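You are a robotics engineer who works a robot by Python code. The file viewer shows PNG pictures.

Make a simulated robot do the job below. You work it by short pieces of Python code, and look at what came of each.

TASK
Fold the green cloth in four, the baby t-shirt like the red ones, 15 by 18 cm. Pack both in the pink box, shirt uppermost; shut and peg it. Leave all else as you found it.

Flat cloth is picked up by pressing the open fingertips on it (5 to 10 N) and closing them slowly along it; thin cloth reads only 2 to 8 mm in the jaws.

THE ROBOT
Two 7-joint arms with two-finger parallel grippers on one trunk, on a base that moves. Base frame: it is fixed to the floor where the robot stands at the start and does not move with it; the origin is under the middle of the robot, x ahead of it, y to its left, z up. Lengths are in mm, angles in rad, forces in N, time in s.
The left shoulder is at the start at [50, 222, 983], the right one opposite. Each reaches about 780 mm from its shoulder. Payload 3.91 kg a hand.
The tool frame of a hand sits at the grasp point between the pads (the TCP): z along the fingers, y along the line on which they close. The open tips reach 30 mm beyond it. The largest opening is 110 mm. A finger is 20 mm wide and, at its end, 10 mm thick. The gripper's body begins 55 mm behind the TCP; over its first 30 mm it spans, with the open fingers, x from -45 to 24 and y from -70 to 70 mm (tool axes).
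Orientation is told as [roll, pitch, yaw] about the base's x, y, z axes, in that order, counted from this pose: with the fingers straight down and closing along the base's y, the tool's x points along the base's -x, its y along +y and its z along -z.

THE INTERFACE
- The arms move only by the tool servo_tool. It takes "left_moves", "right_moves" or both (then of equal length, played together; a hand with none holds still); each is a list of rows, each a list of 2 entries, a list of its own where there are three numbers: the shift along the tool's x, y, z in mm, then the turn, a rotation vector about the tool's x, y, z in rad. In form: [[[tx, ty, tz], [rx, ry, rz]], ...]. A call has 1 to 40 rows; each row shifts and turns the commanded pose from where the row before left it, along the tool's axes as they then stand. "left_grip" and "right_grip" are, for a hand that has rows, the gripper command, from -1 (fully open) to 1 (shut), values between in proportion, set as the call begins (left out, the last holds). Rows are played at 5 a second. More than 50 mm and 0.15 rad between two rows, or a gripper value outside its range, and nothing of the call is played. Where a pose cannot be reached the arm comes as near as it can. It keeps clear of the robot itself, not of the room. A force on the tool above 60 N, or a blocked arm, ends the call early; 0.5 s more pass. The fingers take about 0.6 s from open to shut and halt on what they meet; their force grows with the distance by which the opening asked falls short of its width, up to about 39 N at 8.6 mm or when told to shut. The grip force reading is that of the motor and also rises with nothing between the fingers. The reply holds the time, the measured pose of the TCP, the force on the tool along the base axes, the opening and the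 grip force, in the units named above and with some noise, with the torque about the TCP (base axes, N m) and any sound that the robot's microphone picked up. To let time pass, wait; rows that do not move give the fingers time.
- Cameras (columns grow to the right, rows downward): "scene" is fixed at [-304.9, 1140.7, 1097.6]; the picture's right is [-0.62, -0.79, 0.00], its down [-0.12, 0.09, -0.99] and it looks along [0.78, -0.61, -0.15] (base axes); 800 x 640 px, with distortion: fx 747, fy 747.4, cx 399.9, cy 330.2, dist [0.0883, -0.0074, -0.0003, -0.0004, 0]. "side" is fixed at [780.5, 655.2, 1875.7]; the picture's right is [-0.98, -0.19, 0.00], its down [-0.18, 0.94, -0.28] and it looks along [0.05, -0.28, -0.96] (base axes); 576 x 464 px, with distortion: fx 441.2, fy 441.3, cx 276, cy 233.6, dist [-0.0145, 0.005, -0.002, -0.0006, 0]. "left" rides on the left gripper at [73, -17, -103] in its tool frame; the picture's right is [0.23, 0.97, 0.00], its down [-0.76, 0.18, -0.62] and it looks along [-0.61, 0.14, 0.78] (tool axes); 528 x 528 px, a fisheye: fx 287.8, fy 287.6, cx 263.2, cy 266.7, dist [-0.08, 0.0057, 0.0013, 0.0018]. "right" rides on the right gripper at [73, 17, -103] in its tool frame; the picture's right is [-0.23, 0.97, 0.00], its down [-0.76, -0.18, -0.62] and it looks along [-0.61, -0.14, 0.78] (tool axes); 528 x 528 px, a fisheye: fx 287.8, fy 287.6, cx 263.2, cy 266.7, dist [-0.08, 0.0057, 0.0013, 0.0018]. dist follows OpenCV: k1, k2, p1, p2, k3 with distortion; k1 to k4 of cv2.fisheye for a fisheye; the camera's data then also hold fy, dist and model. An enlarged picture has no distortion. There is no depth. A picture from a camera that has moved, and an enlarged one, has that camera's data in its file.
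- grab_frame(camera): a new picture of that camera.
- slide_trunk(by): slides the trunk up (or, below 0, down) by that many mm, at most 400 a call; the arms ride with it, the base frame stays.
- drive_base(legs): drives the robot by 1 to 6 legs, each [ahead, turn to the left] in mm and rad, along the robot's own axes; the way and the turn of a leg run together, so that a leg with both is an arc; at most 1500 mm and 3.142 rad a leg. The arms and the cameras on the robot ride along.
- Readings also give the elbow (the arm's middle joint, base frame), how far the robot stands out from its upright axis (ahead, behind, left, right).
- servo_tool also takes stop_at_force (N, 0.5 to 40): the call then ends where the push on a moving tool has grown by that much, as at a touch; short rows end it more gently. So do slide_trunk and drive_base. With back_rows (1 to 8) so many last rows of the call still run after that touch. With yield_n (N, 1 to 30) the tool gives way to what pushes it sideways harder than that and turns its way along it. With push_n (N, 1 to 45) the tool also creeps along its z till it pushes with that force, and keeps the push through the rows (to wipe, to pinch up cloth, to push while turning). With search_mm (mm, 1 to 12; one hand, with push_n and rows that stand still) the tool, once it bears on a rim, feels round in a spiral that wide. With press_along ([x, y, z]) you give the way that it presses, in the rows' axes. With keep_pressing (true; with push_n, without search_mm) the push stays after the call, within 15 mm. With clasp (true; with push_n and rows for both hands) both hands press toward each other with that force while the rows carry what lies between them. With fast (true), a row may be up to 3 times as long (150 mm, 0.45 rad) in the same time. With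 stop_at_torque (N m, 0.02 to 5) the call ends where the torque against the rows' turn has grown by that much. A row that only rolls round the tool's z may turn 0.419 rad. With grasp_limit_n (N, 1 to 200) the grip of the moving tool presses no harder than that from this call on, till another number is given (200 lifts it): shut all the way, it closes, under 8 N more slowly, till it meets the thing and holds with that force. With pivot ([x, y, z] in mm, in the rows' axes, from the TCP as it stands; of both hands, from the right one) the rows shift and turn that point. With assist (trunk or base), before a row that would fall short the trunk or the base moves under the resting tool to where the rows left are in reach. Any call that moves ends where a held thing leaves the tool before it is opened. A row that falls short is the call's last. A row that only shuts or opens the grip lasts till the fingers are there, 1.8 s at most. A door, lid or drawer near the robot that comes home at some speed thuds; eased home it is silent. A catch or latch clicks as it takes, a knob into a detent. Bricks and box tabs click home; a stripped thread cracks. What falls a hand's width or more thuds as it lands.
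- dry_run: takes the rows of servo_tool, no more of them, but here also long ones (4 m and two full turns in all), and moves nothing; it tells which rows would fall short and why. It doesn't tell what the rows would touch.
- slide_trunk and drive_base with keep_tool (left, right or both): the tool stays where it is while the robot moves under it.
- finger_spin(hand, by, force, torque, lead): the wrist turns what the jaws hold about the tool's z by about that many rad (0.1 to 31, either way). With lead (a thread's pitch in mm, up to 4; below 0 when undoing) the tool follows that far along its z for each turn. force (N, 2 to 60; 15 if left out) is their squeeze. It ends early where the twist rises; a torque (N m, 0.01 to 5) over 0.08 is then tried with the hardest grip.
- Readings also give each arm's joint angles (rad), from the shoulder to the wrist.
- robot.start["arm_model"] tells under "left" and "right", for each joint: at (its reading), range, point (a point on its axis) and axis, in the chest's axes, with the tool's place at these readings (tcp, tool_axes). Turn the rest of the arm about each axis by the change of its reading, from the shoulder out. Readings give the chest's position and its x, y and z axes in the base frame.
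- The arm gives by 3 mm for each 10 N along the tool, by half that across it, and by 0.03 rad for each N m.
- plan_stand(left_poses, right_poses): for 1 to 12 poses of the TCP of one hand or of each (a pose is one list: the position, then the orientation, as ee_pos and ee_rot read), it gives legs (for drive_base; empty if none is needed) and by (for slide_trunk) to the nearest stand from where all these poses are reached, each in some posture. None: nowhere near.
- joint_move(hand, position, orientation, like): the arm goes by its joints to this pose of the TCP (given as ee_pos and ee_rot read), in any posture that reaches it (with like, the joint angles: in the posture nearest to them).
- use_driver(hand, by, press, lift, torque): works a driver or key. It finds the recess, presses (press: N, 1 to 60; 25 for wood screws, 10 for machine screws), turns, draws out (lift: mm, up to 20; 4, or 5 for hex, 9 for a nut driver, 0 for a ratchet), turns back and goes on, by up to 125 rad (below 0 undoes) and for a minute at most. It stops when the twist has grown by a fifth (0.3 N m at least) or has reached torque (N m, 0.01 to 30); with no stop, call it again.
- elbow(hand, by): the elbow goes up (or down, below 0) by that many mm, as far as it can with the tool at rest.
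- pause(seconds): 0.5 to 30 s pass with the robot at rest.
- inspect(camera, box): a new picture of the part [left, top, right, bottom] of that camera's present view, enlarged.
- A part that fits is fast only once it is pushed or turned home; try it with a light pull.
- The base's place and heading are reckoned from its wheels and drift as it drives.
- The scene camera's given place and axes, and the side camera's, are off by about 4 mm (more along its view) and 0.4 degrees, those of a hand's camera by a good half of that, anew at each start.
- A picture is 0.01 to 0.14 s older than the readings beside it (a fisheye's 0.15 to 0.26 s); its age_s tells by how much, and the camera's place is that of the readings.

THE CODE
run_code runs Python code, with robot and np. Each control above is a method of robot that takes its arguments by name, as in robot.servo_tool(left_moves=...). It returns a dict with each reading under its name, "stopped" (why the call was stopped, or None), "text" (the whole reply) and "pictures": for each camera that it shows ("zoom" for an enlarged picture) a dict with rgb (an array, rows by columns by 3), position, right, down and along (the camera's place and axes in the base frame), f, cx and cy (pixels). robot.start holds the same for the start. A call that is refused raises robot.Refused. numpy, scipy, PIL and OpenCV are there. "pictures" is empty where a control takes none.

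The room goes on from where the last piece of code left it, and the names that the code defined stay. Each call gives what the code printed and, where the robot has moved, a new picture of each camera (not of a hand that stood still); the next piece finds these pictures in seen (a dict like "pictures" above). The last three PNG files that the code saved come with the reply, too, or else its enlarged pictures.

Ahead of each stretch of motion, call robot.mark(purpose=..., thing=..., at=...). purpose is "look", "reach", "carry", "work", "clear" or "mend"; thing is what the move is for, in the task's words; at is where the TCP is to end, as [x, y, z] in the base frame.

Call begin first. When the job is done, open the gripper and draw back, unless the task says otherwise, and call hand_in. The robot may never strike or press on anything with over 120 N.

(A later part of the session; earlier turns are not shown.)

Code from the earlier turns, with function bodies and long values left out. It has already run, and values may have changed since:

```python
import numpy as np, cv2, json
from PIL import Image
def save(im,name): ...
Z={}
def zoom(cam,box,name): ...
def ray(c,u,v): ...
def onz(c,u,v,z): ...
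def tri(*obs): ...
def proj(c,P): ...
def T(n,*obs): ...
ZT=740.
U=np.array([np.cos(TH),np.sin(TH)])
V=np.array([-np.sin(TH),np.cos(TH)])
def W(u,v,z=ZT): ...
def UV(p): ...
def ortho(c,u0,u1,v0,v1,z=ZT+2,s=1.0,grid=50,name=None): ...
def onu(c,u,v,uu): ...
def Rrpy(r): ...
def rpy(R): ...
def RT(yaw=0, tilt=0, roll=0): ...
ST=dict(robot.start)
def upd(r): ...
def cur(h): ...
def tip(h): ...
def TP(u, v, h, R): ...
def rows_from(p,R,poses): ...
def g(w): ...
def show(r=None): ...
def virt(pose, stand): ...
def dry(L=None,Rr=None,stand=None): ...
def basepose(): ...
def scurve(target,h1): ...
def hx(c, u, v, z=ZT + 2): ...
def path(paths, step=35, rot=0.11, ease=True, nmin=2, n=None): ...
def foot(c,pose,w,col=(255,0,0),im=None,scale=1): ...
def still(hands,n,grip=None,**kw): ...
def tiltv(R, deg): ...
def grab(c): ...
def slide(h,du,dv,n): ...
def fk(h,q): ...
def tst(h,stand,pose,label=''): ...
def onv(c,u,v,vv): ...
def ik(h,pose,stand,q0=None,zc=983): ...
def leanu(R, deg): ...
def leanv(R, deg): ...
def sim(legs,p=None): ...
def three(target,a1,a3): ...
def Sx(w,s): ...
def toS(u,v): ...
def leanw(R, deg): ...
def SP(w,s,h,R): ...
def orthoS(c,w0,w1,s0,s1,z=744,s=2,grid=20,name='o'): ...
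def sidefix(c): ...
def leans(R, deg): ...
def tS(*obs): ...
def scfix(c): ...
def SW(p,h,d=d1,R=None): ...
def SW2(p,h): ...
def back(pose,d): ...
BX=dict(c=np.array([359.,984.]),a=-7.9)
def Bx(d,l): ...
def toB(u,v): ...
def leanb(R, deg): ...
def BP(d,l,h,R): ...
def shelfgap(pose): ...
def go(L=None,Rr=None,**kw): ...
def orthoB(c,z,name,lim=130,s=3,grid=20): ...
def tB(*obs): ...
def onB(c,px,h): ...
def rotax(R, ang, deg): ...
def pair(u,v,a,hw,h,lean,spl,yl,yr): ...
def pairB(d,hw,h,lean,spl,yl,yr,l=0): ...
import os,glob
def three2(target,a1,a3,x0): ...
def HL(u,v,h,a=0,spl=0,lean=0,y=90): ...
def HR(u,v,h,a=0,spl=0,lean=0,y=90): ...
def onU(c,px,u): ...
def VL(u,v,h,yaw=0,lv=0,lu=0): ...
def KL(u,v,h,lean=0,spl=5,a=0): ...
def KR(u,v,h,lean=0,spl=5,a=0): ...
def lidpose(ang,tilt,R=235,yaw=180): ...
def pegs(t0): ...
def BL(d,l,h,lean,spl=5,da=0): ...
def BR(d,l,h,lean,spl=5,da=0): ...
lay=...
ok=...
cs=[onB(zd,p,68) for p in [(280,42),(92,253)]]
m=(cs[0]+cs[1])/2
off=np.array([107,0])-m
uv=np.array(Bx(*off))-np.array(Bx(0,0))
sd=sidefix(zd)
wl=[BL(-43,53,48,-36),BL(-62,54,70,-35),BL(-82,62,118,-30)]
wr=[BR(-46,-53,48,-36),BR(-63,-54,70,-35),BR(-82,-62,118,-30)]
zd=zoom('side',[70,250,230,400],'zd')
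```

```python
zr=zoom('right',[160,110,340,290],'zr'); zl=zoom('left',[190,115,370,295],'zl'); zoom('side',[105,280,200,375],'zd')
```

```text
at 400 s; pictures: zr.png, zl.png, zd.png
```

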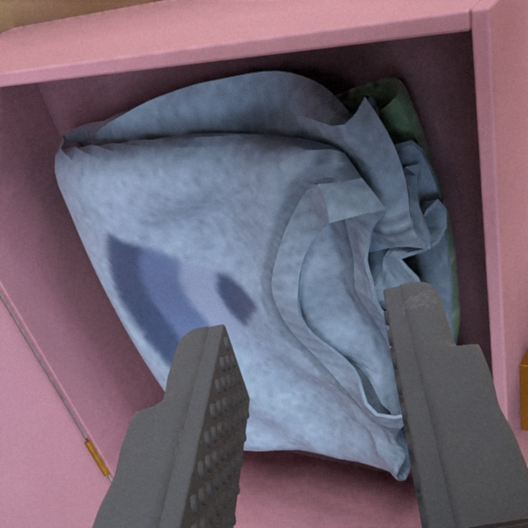

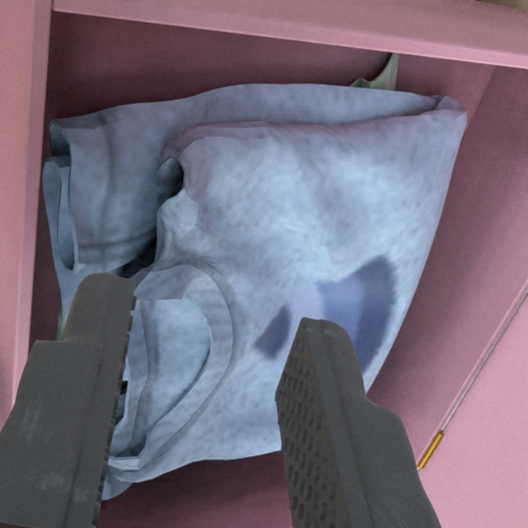

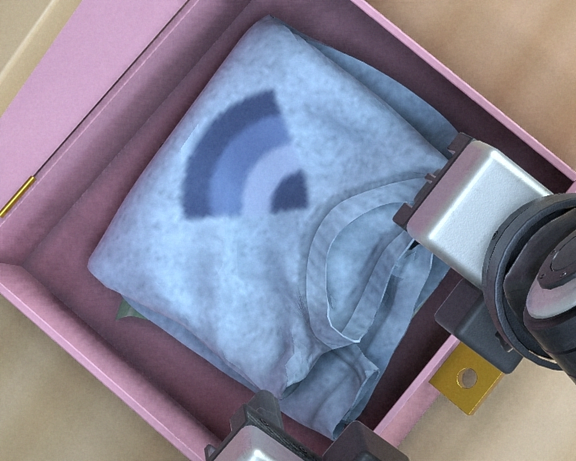

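```python
zd=sidefix(Z['zd']); zr=Z['zr']; zl=Z['zl']
F={'Lcollar pt':[(zd,358,343),(zl,133,298),(zr,402,417)],
'Rcollar pt':[(zl,108,462),(zr,384,212)],
'Lshoulder corner':[(zd,280,397),(zl,162,158),(zr,402,480)],
'Lhem corner':[(zd,335,440),(zl,50,123)],
'Lhem panel end':[(zd,378,372),(zl,75,268)],
'print tip':[(zd,305,205),(zl,272,360),(zr,246,325)],
'neck front':[(zd,330,215),(zl,222,345),(zr,286,280)],
'Lnose':[(zd,88,266),(zl,466,115)],
'Rnose':[(zd,270,16),(zr,58,158)],
'Rhem pt':[(zl,104,498),(zr,366,98)]}
for k,o in F.items(): print(k,tB(*o))
for c,nm in((seen['left'],'o1'),(seen['right'],'o2')): orthoB(c,ZT+35,nm,lim=120,s=3)
save(np.hstack([np.array(Image.open('o1.png')),np.array(Image.open('o2.png'))]),'o1.png'); os.remove('o2.png')
```

```text
Lcollar pt (array([-64.2,  20.4,  45.7]), [5.5, 3.5, 2.8])
Rcollar pt (array([-62.3, -54.7,  42.6]), [3.0, 3.0])
Lshoulder corner (array([-54.8,  63.7,  38.6]), [2.6, 2.6, 2.8])
Lhem corner (array([-83.5,  63.7,  11.9]), [2.2, 2.2])
Lhem panel end (array([-79.1,  24. ,  27.9]), [3.5, 3.5])
print tip (array([  0.1, -12.1,  46.4]), [3.4, 4.1, 2.4])
neck front (array([ -8.3, -17.5,  25.3]), [1.0, 2.6, 1.7])
Lnose (array([66.6, 80.2, 33.5]), [2.2, 2.2])
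Rnose (array([ 86.1, -69.5,  24.5]), [2.6, 2.6])
Rhem pt (array([-58.2, -84.4,  36.4]), [3.7, 3.7])
at 400 s; pictures: o1.png
```

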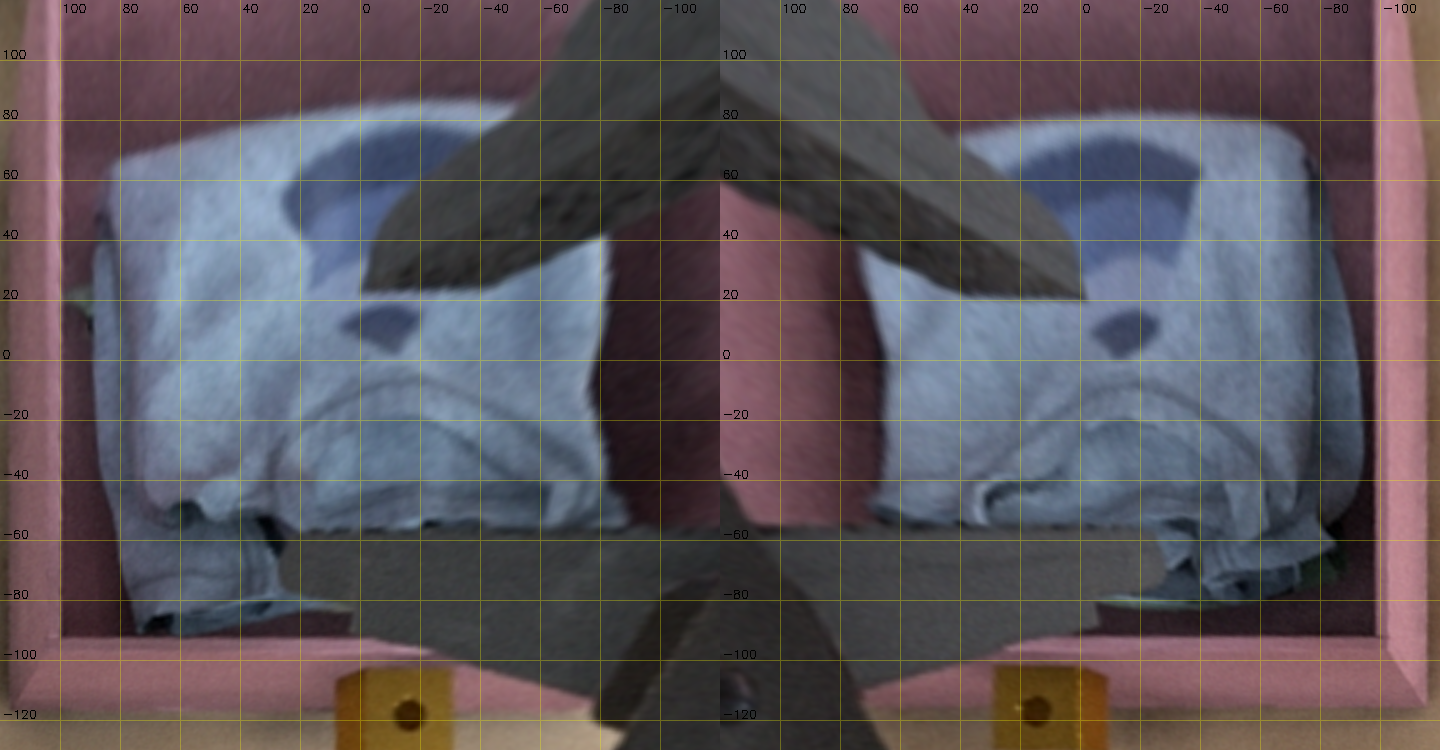

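```python
wl=[BL(-60,50,78,-12,5,6),BL(-44,45,48,0,5,6),BL(-44,45,17.5,0,5,6)]; wr=[BR(-64,-60,78,-12,5,6),BR(-50,-60,48,0,5,6),BR(-50,-60,18.5,0,5,6)]
sl=[BL(-19.6,50.5,17.5,0,5,-2)]; sr=[BR(-40.2,-52.4,18.5,0,5,-2)]
ok=go(wl+sl,wr+sr,test=True,step=20)
if ok:
    robot.mark(purpose='mend',thing='folded baby t-shirt: set it square in the box',at=[float(x) for x in sl[0][0]])
    r=go(wl,wr,lg=g(36),rg=g(36),step=20)
    if max(ST['left_ft_force'][2],ST['right_ft_force'][2])<7:
        r=go(sl,sr,step=8,rot=0.05)
    zd=zoom('side',[70,250,230,400],'zd'); orthoB(sidefix(zd),ZT+35,'o1',lim=130,s=3); os.remove('zd.png')
    zr=zoom('right',[140,90,380,330],'zr'); zl=zoom('left',[150,90,390,330],'zl')
    save(np.hstack([zr['rgb'],zl['rgb']]),'zr.png'); os.remove('zl.png')
```

```text
10 rows: every row is in reach
t 402.7 stopped: None
left tip [ 341.4 1020.    18.1] rpy [  0.   -4.9 -93.9] F [1.8, 0.8, 2.8] w 36.5 gf 0.1 elb [ 139.2 1243.3  989. ]
right tip [317.8 918.4  18.7] rpy [-0.1 -5.  86.2] F [0.8, -0.2, 1.6] w 36.2 gf 0.1 elb [ 91.2 719.6 958. ]
base [-229.3  975.4] -6.4 chest z 984.5
['stops so far: 2']
t 404.6 stopped: None
left tip [ 366.6 1022.1   17.1] rpy [   0.    -5.4 -101.4] F [-0.6, 2.5, -0.1] w 36.5 gf 0.0 elb [ 142.2 1219.   985. ]
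right tip [329.2 923.   17.7] rpy [-0.1 -5.  78.3] F [0.1, -1.4, 1.4] w 36.2 gf 0.1 elb [ 92.4 734.7 960. ]
base [-229.3  975.4] -6.4 chest z 984.5
['stops so far: 2']
at 405 s; pictures: scene, right, left, side, o1.png, zr.png
```

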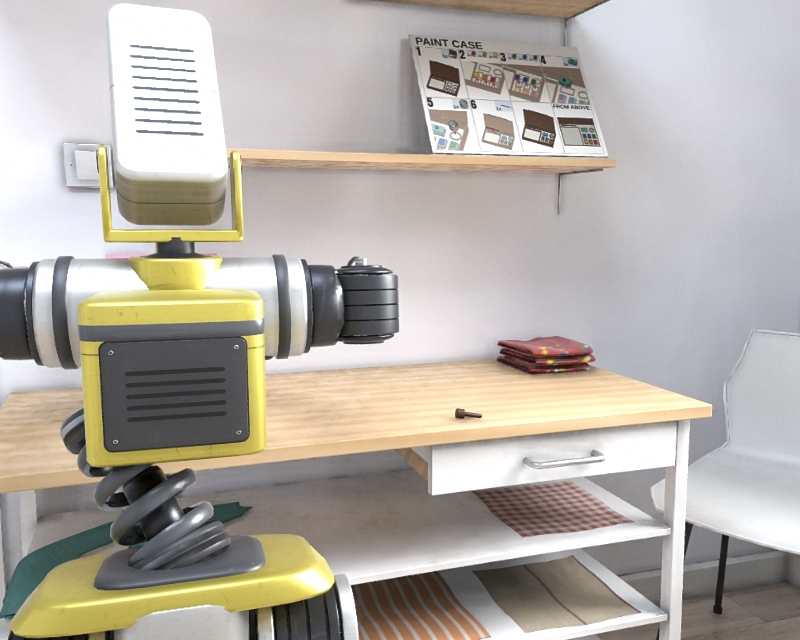

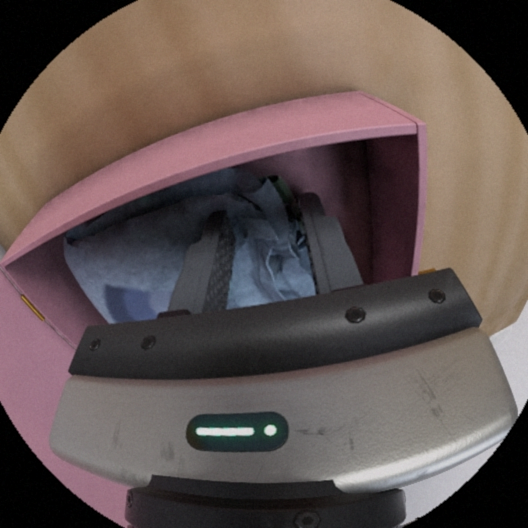

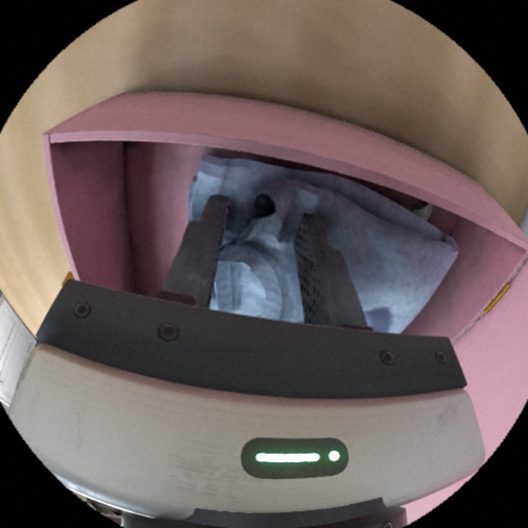

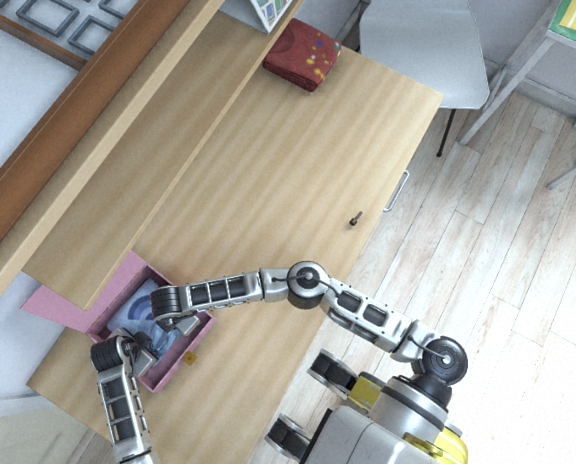

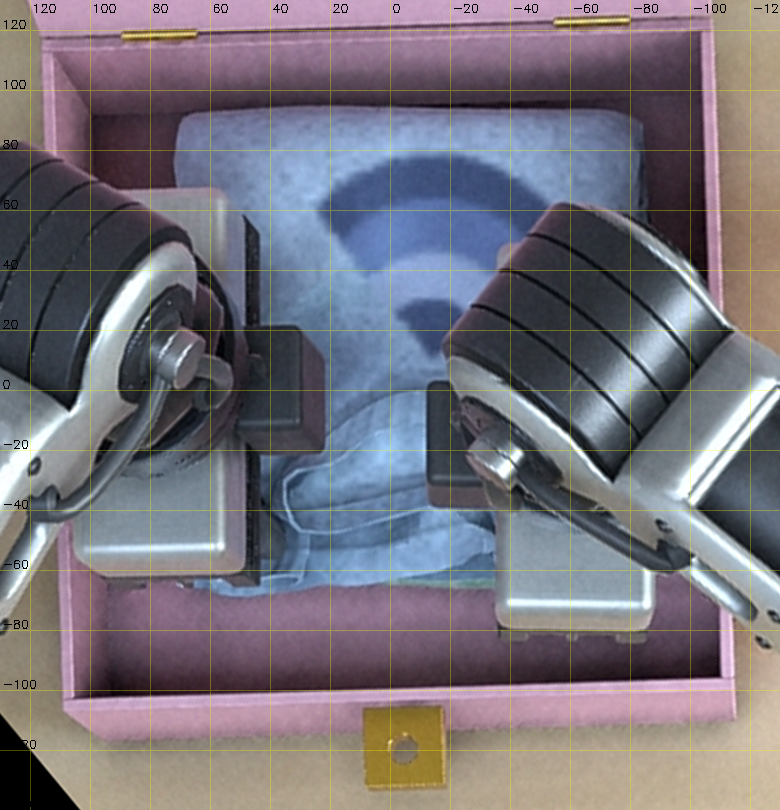

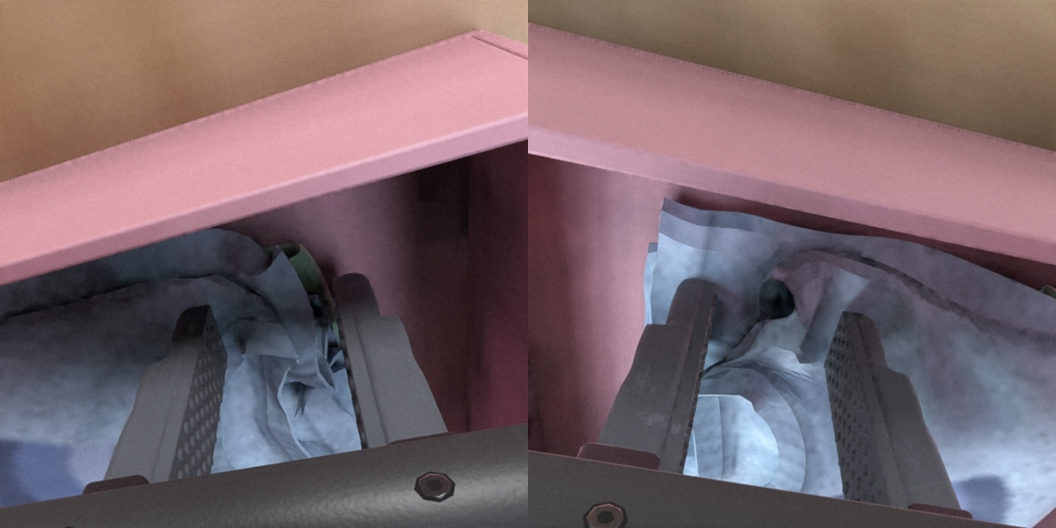

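```python
zr=zoom('right',[205,160,335,310],'zr'); zl=zoom('left',[200,170,340,320],'zl')
def br(im,gm=0.65): return (255*(im/255.)**gm).astype(np.uint8)
save(br(zr['rgb']),'zr.png'); save(br(zl['rgb']),'zl.png')
print(toB(*UV(tip('left'))[:2]),toB(*UV(tip('right'))[:2]))
```

```text
[-19.6  50.5] [-39.7 -53.4]
at 405 s; pictures: zr.png, zl.png
```

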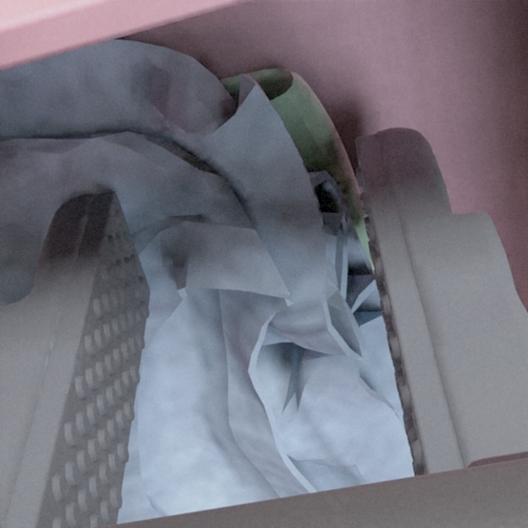

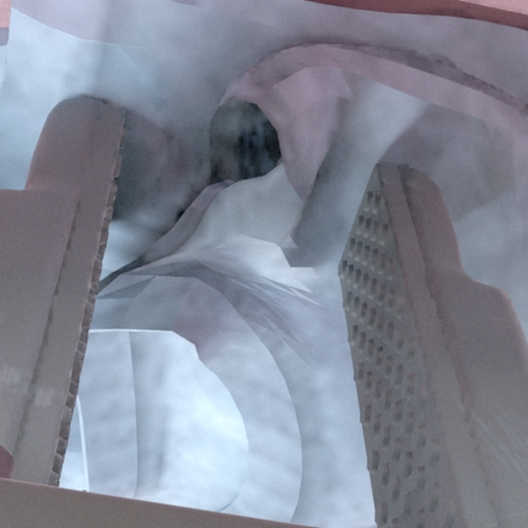

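```python
robot.mark(purpose='mend',thing='folded baby t-shirt: draw the collar half forward',at=[float(x) for x in BL(-8,50.5,23,0,5,-2)[0]])
r=go([BL(-19.6,50.5,23,0,5,-2)],[BR(-40,-53.4,27.5,0,5,-2)],n=2)
r=go([BL(-8,50.5,23,0,5,-2)],[BR(-30,-53.4,27.5,0,5,-2)],lg=1,rg=1,n=3)
zr=zoom('right',[190,140,340,310],'zr'); zl=zoom('left',[190,140,350,310],'zl')
save(np.hstack([br(zr['rgb']),br(zl['rgb'])]),'zr.png'); os.remove('zl.png')
```

```text
t 406.0 stopped: None
left tip [ 366.5 1022.7   22.7] rpy [   0.1   -4.6 -101.9] F [1.9, -0.2, -2.8] w 36.5 gf 0.1 elb [ 142.5 1218.   989. ]
right tip [329.3 922.5  26.7] rpy [ 0.4 -5.  78.2] F [-0.2, 1.1, -0.4] w 36.2 gf 0.0 elb [ 93.3 735.1 965. ]
base [-229.3  975.4] -6.4 chest z 984.5
['stops so far: 2']
t 407.1 stopped: None
left tip [ 377.7 1019.2   23.3] rpy [   0.    -5.1 -101.8] F [0.3, 2.2, -2.1] w 3.5 gf 10.0 elb [ 143.9 1201.6  988. ]
right tip [338.6 922.6  27.6] rpy [ 0.1 -4.9 78.3] F [0.6, -1.0, 0.5] w 4.9 gf 12.5 elb [ 93.6 746.8 968. ]
base [-229.3  975.4] -6.4 chest z 984.5
['stops so far: 2']
at 407 s; pictures: scene, right, left, side, zr.png
```

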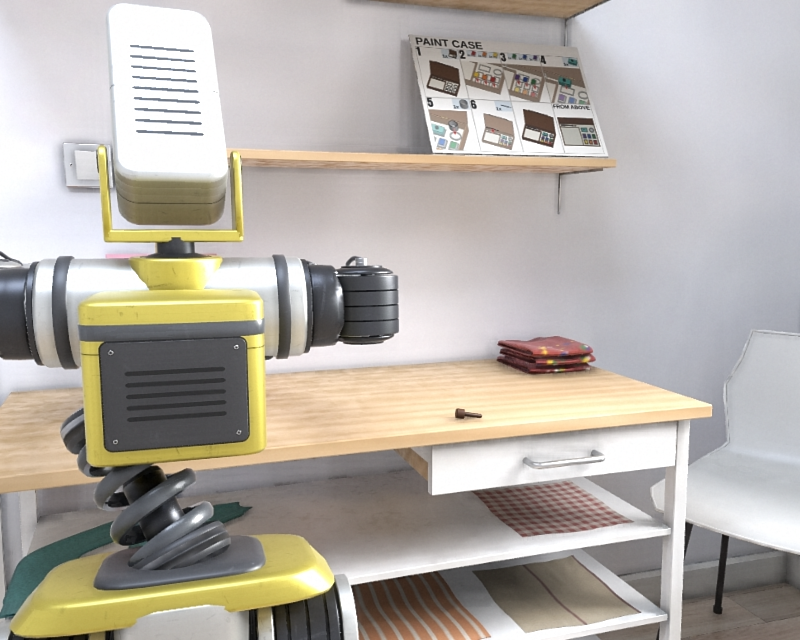

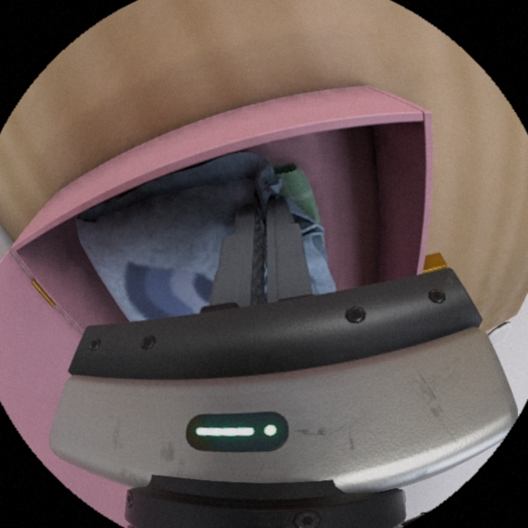

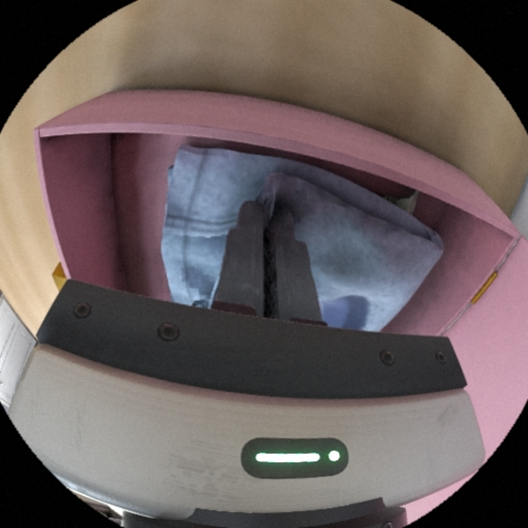

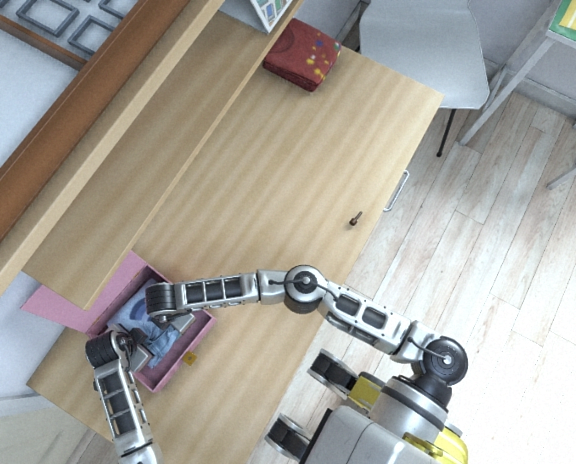

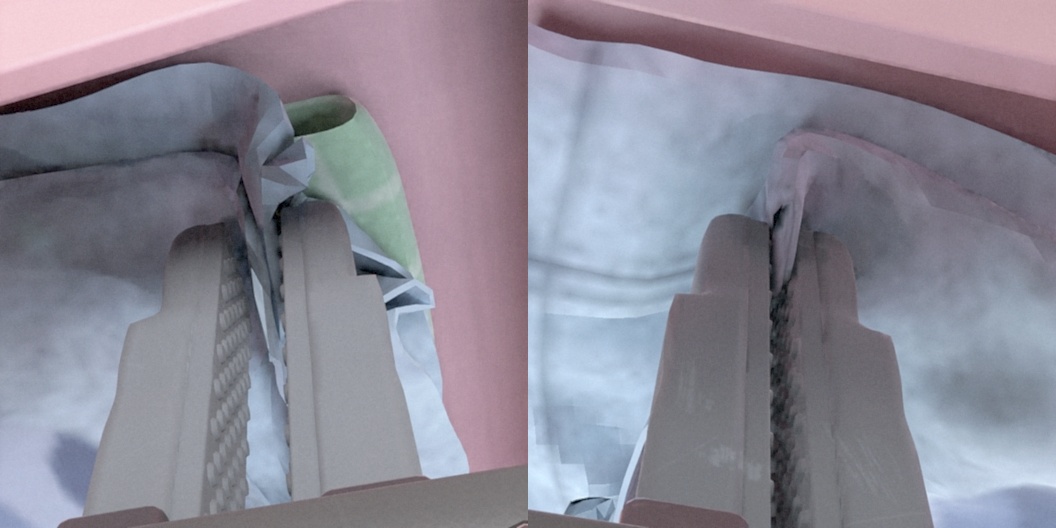

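```python
wl=[BL(-18,50.5,40,-4,5,-2),BL(-42,51,47,-12,5,-2),BL(-59,51,42,-20,5,-2)]; wr=[BR(-36,-53.4,41,-4,5,-2),BR(-50,-53.5,46,-12,5,-2),BR(-61,-54,42,-20,5,-2)]
robot.mark(purpose='mend',thing='folded baby t-shirt: draw the collar half forward',at=[float(x) for x in wl[-1][0]])
r=go(wl,wr,step=12)
zd=zoom('side',[70,250,230,400],'zd'); orthoB(sidefix(zd),ZT+35,'o1',lim=130,s=3); os.remove('zd.png')
zr=zoom('right',[120,90,380,330],'zr'); zl=zoom('left',[150,90,410,330],'zl')
save(np.hstack([br(zr['rgb']),br(zl['rgb'])]),'zr.png'); os.remove('zl.png')
```

```text
t 409.6 stopped: None
left tip [ 328.7 1029.7   41.5] rpy [  19.9   -4.7 -103.1] F [3.2, -0.6, 0.2] w 2.9 gf 38.8 elb [ 117.1 1314.  1007. ]
right tip [307.6 925.5  42.1] rpy [-20.1  -4.6  80. ] F [1.7, 0.0, 0.2] w 3.8 gf 38.6 elb [ 83.4 674.6 966. ]
base [-229.3  975.4] -6.4 chest z 983.7
['stops so far: 2']
at 410 s; pictures: scene, right, left, side, o1.png, zr.png
```

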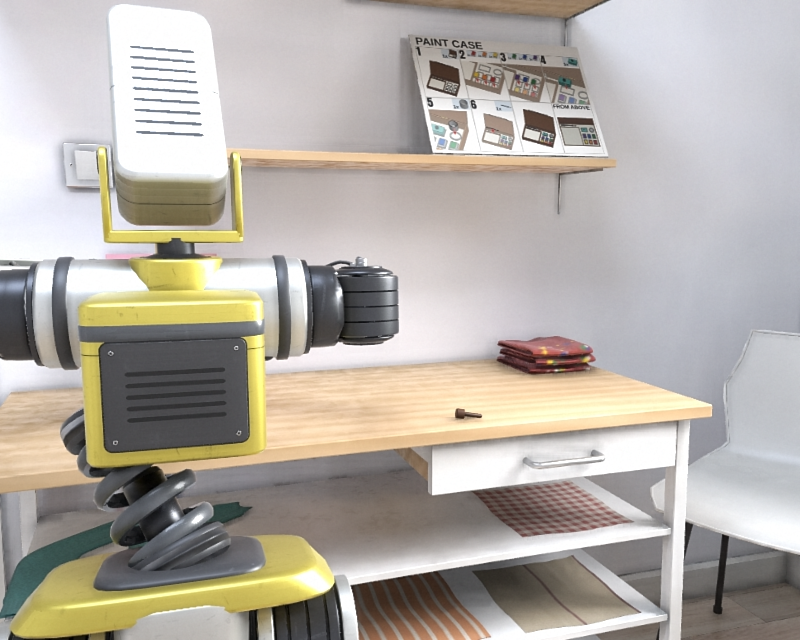

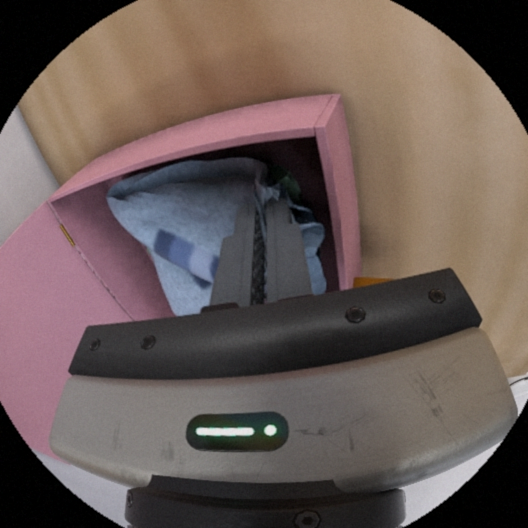

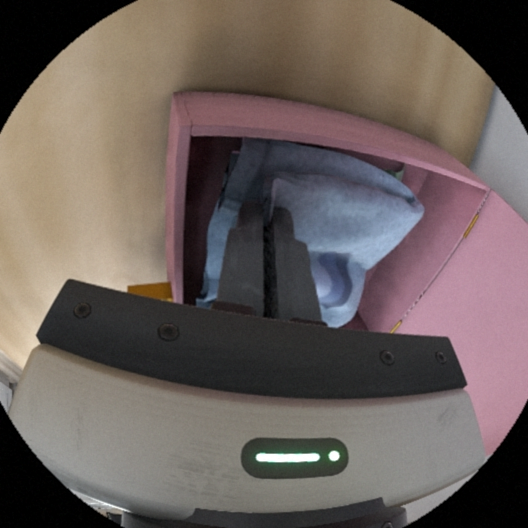

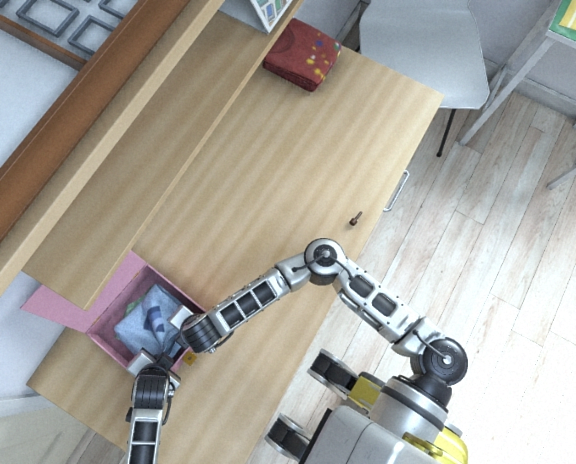

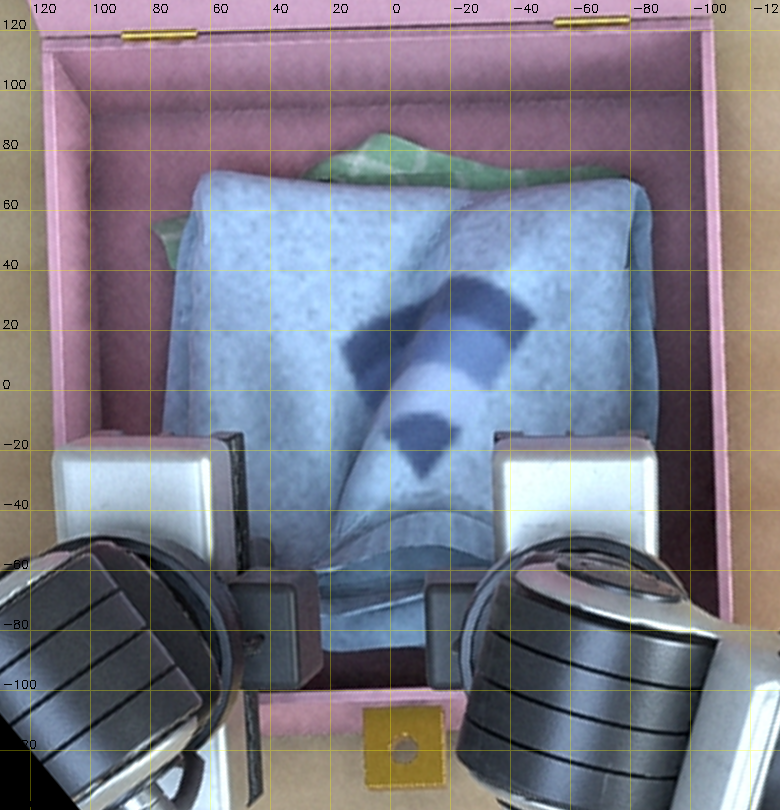

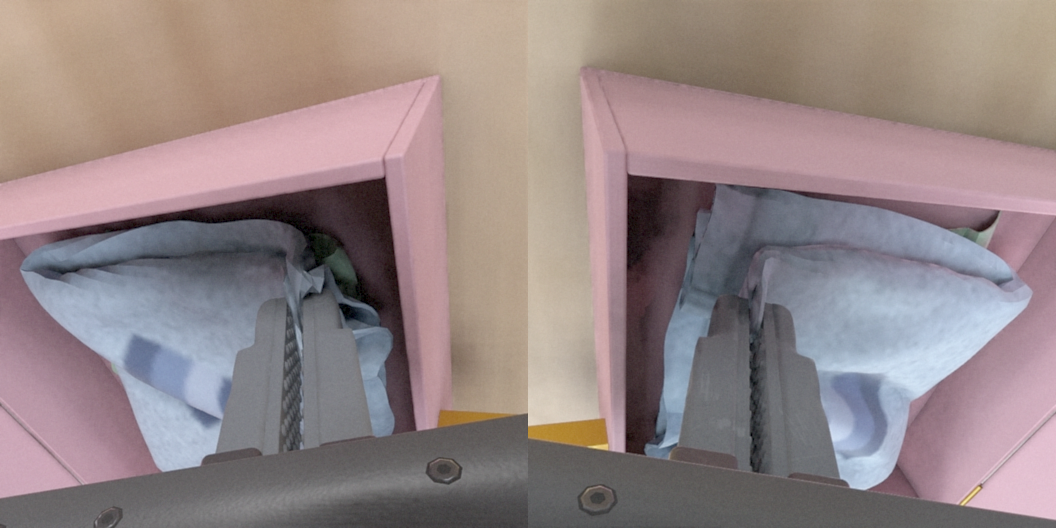

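```python
robot.mark(purpose='mend',thing='folded baby t-shirt: draw the collar half forward',at=[float(x) for x in BL(-57,57,38,-20)[0]])
r=go([BL(-57,57,38,-20,5,-2)],[BR(-62,-58,38,-20,5,-2)],n=3)
wl=[BL(-62,57,50,-20,5,-2),BL(-66,60,76,-20,5,-2),BL(-85,85,130,-22,5,-6)]; wr=[BR(-65,-58,50,-20,5,-2),BR(-68,-62,76,-20,5,-2),BR(-88,-90,125,-20,5,0)]
robot.mark(purpose='clear',thing='folded baby t-shirt',at=[float(x) for x in wl[-1][0]])
r=still(['left','right'],2,grip=g(20))
r=go(wl,wr,step=18)
zd=zoom('side',[70,250,230,400],'zd'); orthoB(sidefix(zd),ZT+35,'o1',lim=130,s=3); os.remove('zd.png')
zr=zoom('right',[130,130,370,370],'zr'); zl=zoom('left',[160,130,400,370],'zl')
save(np.hstack([br(zr['rgb'],0.8),br(zl['rgb'],0.8)]),'zr.png'); os.remove('zl.png')
```

```text
t 410.7 stopped: None
left tip [ 330.3 1034.7   37.8] rpy [  20.1   -4.8 -103.8] F [0.6, -0.5, -0.1] w 2.9 gf 38.4 elb [ 115.8 1317.8 1004. ]
right tip [306.5 923.1  38.3] rpy [-20.   -4.6  80.1] F [1.4, 0.1, 0.9] w 3.8 gf 39.0 elb [ 82.1 672.  964. ]
base [-229.3  975.4] -6.4 chest z 983.7
['stops so far: 2']
t 411.4 stopped: None
left tip [ 330.2 1034.6   37.9] rpy [  20.1   -4.8 -103.8] F [0.6, 0.0, -0.3] w 20.0 gf 0.0 elb [ 115.8 1317.8 1004. ]
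right tip [306.4 923.   38.2] rpy [-20.   -4.6  80.1] F [1.0, -0.3, 0.8] w 19.7 gf 0.1 elb [ 82.1 672.  964. ]
base [-229.3  975.4] -6.4 chest z 983.7
['stops so far: 2']
t 413.4 stopped: None
left tip [ 307.5 1067.4  129.9] rpy [  22.1   -4.7 -107.3] F [1.4, -0.1, -1.5] w 20.0 gf 0.0 elb [  88.9 1356.1 1041. ]
right tip [275.7 894.8 124.7] rpy [-20.3  -4.7  81.9] F [1.2, -0.2, 0.1] w 19.7 gf 0.0 elb [  71.7  637.8 1004.1]
base [-229.3  975.4] -6.4 chest z 985.0
['stops so far: 2']
at 413 s; pictures: scene, right, left, side, o1.png, zr.png
```

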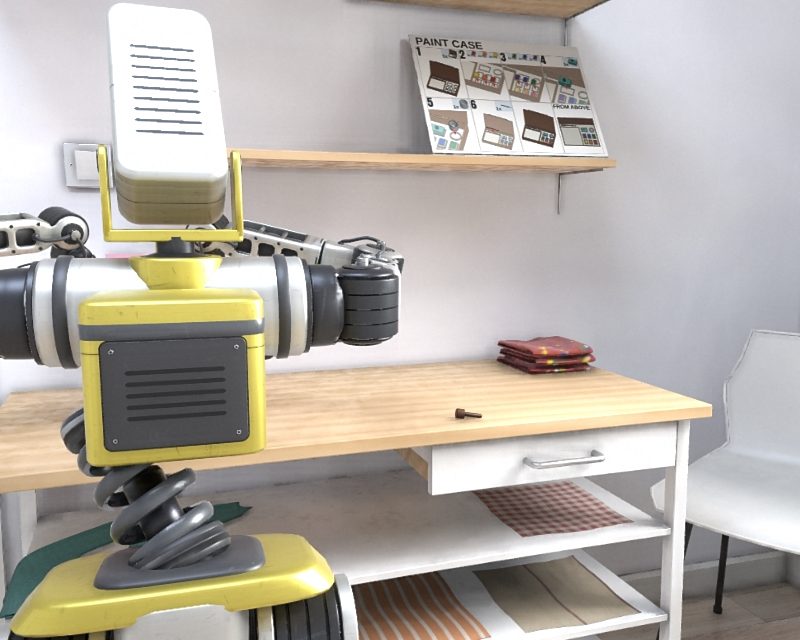

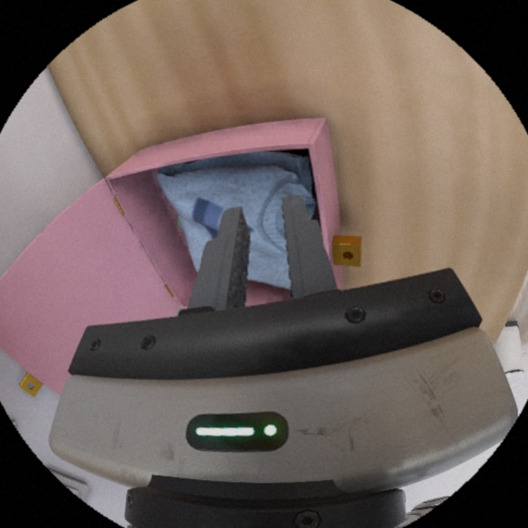

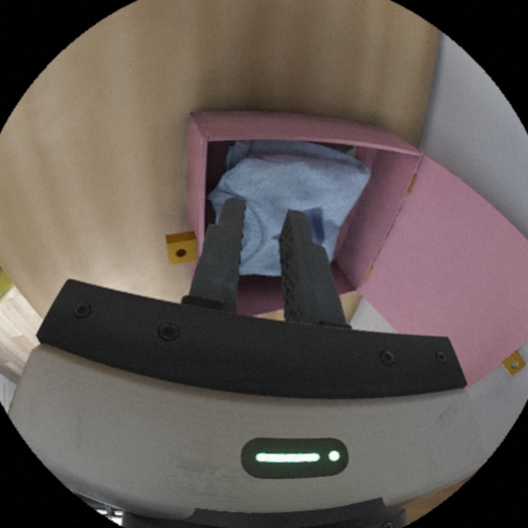

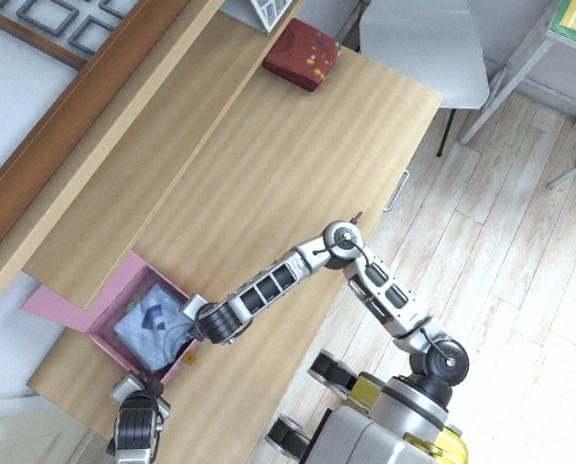

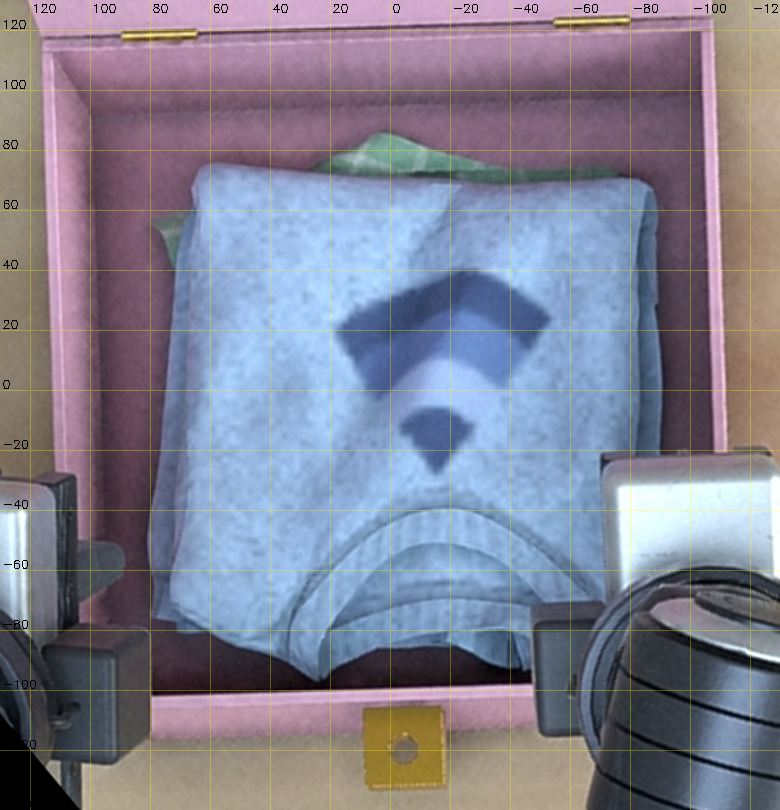

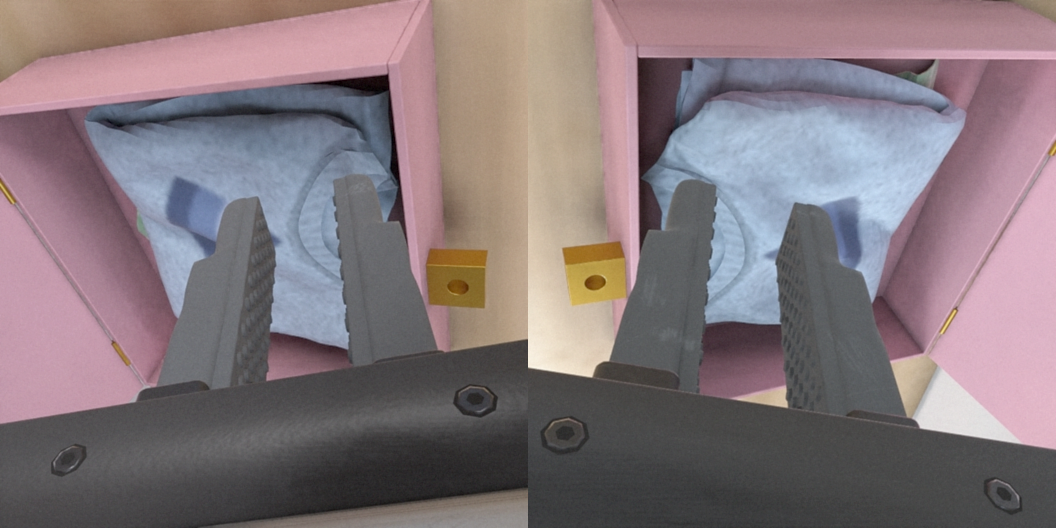

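```python
wl=[BL(-50,90,105,-10,-2,-2),BL(-23,91,72,0,-8,0),BL(-22,91,16.5,0,-8,0)]
Rp=rotax(RT(-280),80,40)
wr=[TP(225,800,150,rotax(RT(-280),80,8)),TP(135,640,135,rotax(RT(-280),80,26)),TP(66,530,85,Rp)]
pl=[BL(-22,65,16.5,0,-8,0)]
ok=go(wl,wr,test=True)
if ok:
    robot.mark(purpose='mend',thing='folded baby t-shirt: bring it to 15 cm width',at=[float(x) for x in pl[0][0]])
    r=go(wl,wr,lg=g(70),rg=g(40))
    print(ST['left_ft_force'])
    if np.linalg.norm(ST['left_ft_force'])<6:
        r=go(pl,None,step=7)
    zd=zoom('side',[70,250,230,400],'zd'); orthoB(sidefix(zd),ZT+25,'o1',lim=130,s=3); os.remove('zd.png')
```

```text
16 rows: every row is in reach
t 417.2 stopped: None
left tip [ 371.1 1062.1   16.8] rpy [   0.1    8.1 -100. ] F [1.1, 1.0, 1.1] w 69.9 gf 0.0 elb [ 142.9 1213.9  999. ]
right tip [ 66.3 529.2  83.4] rpy [ 0.2 39.8 80.2] F [0.8, -0.3, 1.2] w 39.7 gf 0.1 elb [-114.9  475.6 1057. ]
base [-229.3  975.4] -6.4 chest z 984.0
['stops so far: 2']
[1.1, 1.0, 1.1]
t 418.5 stopped: None
left tip [ 367.  1036.9   16.6] rpy [  0.1   8.1 -99.5] F [2.0, 3.6, 0.1] w 69.9 gf 0.1 elb [ 143.4 1194.   998. ]
right tip [ 66.5 529.4  83.6] rpy [ 0.2 39.8 80.2] F [0.8, -0.3, 1.1] w 39.7 gf 0.0 elb [-114.9  475.6 1057. ]
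base [-229.3  975.4] -6.4 chest z 984.0
['stops so far: 2']
at 419 s; pictures: scene, right, left, side, o1.png
```

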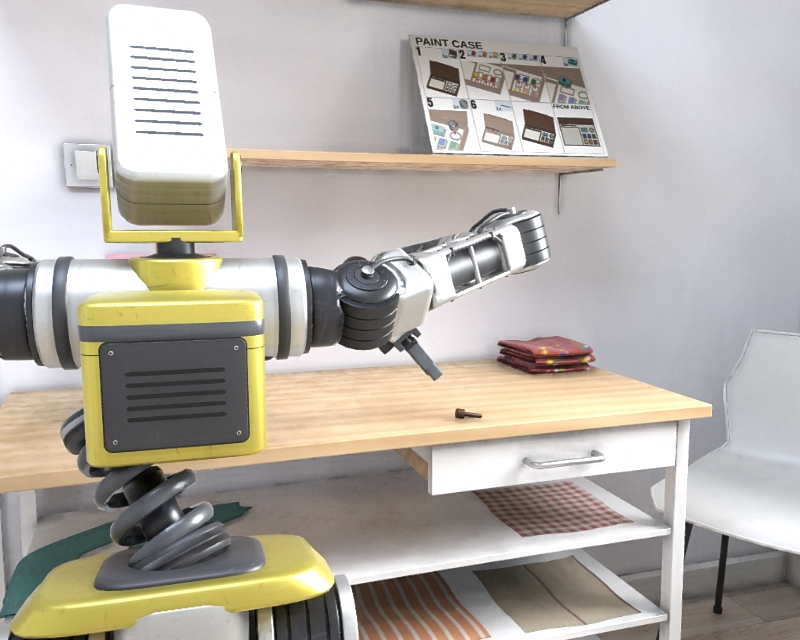

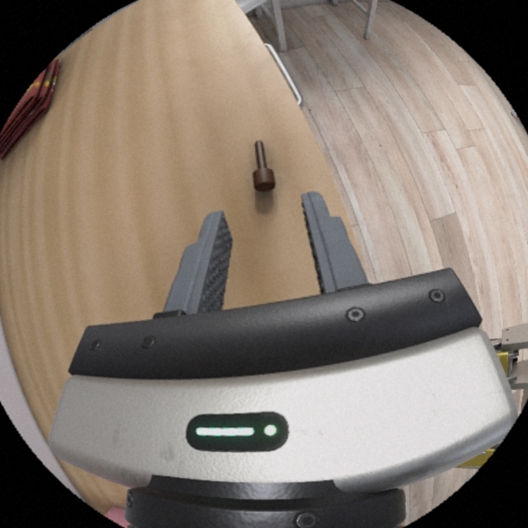

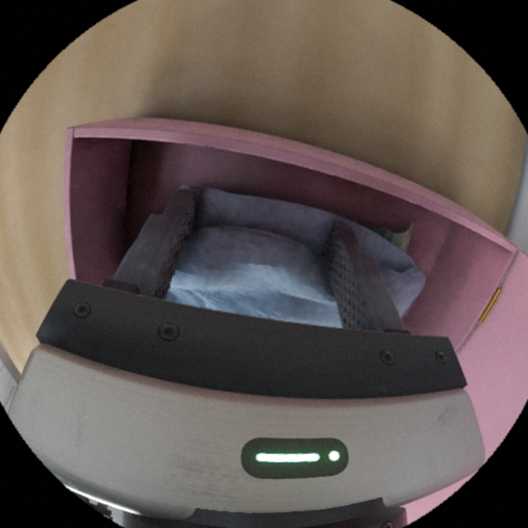

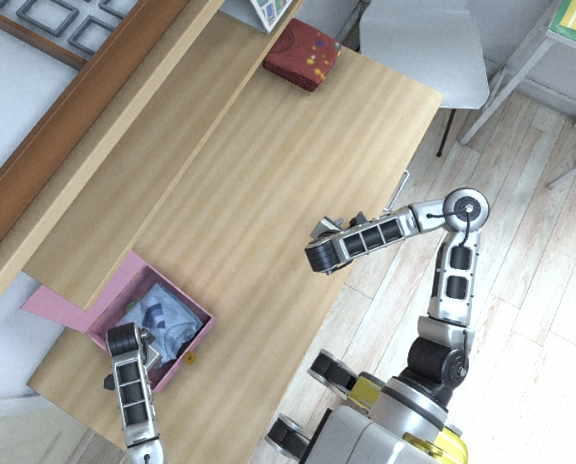

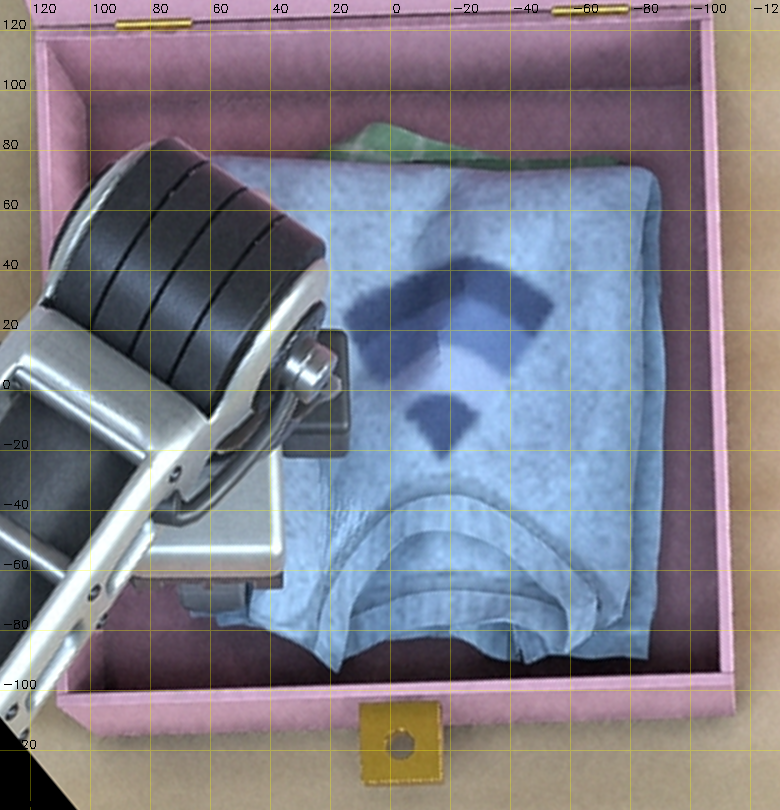

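```python
def LP(d,l,h,tilt,yaw=180): return BP(d,l,h,rotax(RT(BX['a']+yaw),BX['a'],-tilt))
wl=[BL(-22,68,50,0,-8,0),BL(-25,75,105,-8,-4,-12),LP(-25,75,200,42,225),LP(20,40,262,72,186)]
ok=go(wl,None,test=True,rot=0.13)
if ok:
    robot.mark(purpose='reach',thing="pink box: the lid's tab",at=[float(x) for x in wl[-1][0]])
    r=go(wl,None,rot=0.13)
    zd=zoom('side',[70,250,230,400],'zd'); orthoB(sidefix(zd),ZT+25,'o1',lim=130,s=3); os.remove('zd.png')
```

```text
20 rows: every row is in reach
t 423.1 stopped: None
left tip [ 404.9 1005.3  262.3] rpy [  17.5   71.  -171. ] F [0.0, -0.6, -2.2] w 69.9 gf 0.1 elb [  98.5 1309.7 1093. ]
right tip [ 66.5 529.4  83.5] rpy [ 0.2 39.8 80.2] F [0.5, 0.1, 0.0] w 39.7 gf 0.1 elb [-113.9  476.  1058. ]
base [-229.3  975.4] -6.4 chest z 985.5
['stops so far: 2']
at 423 s; pictures: scene, left, side, o1.png
```

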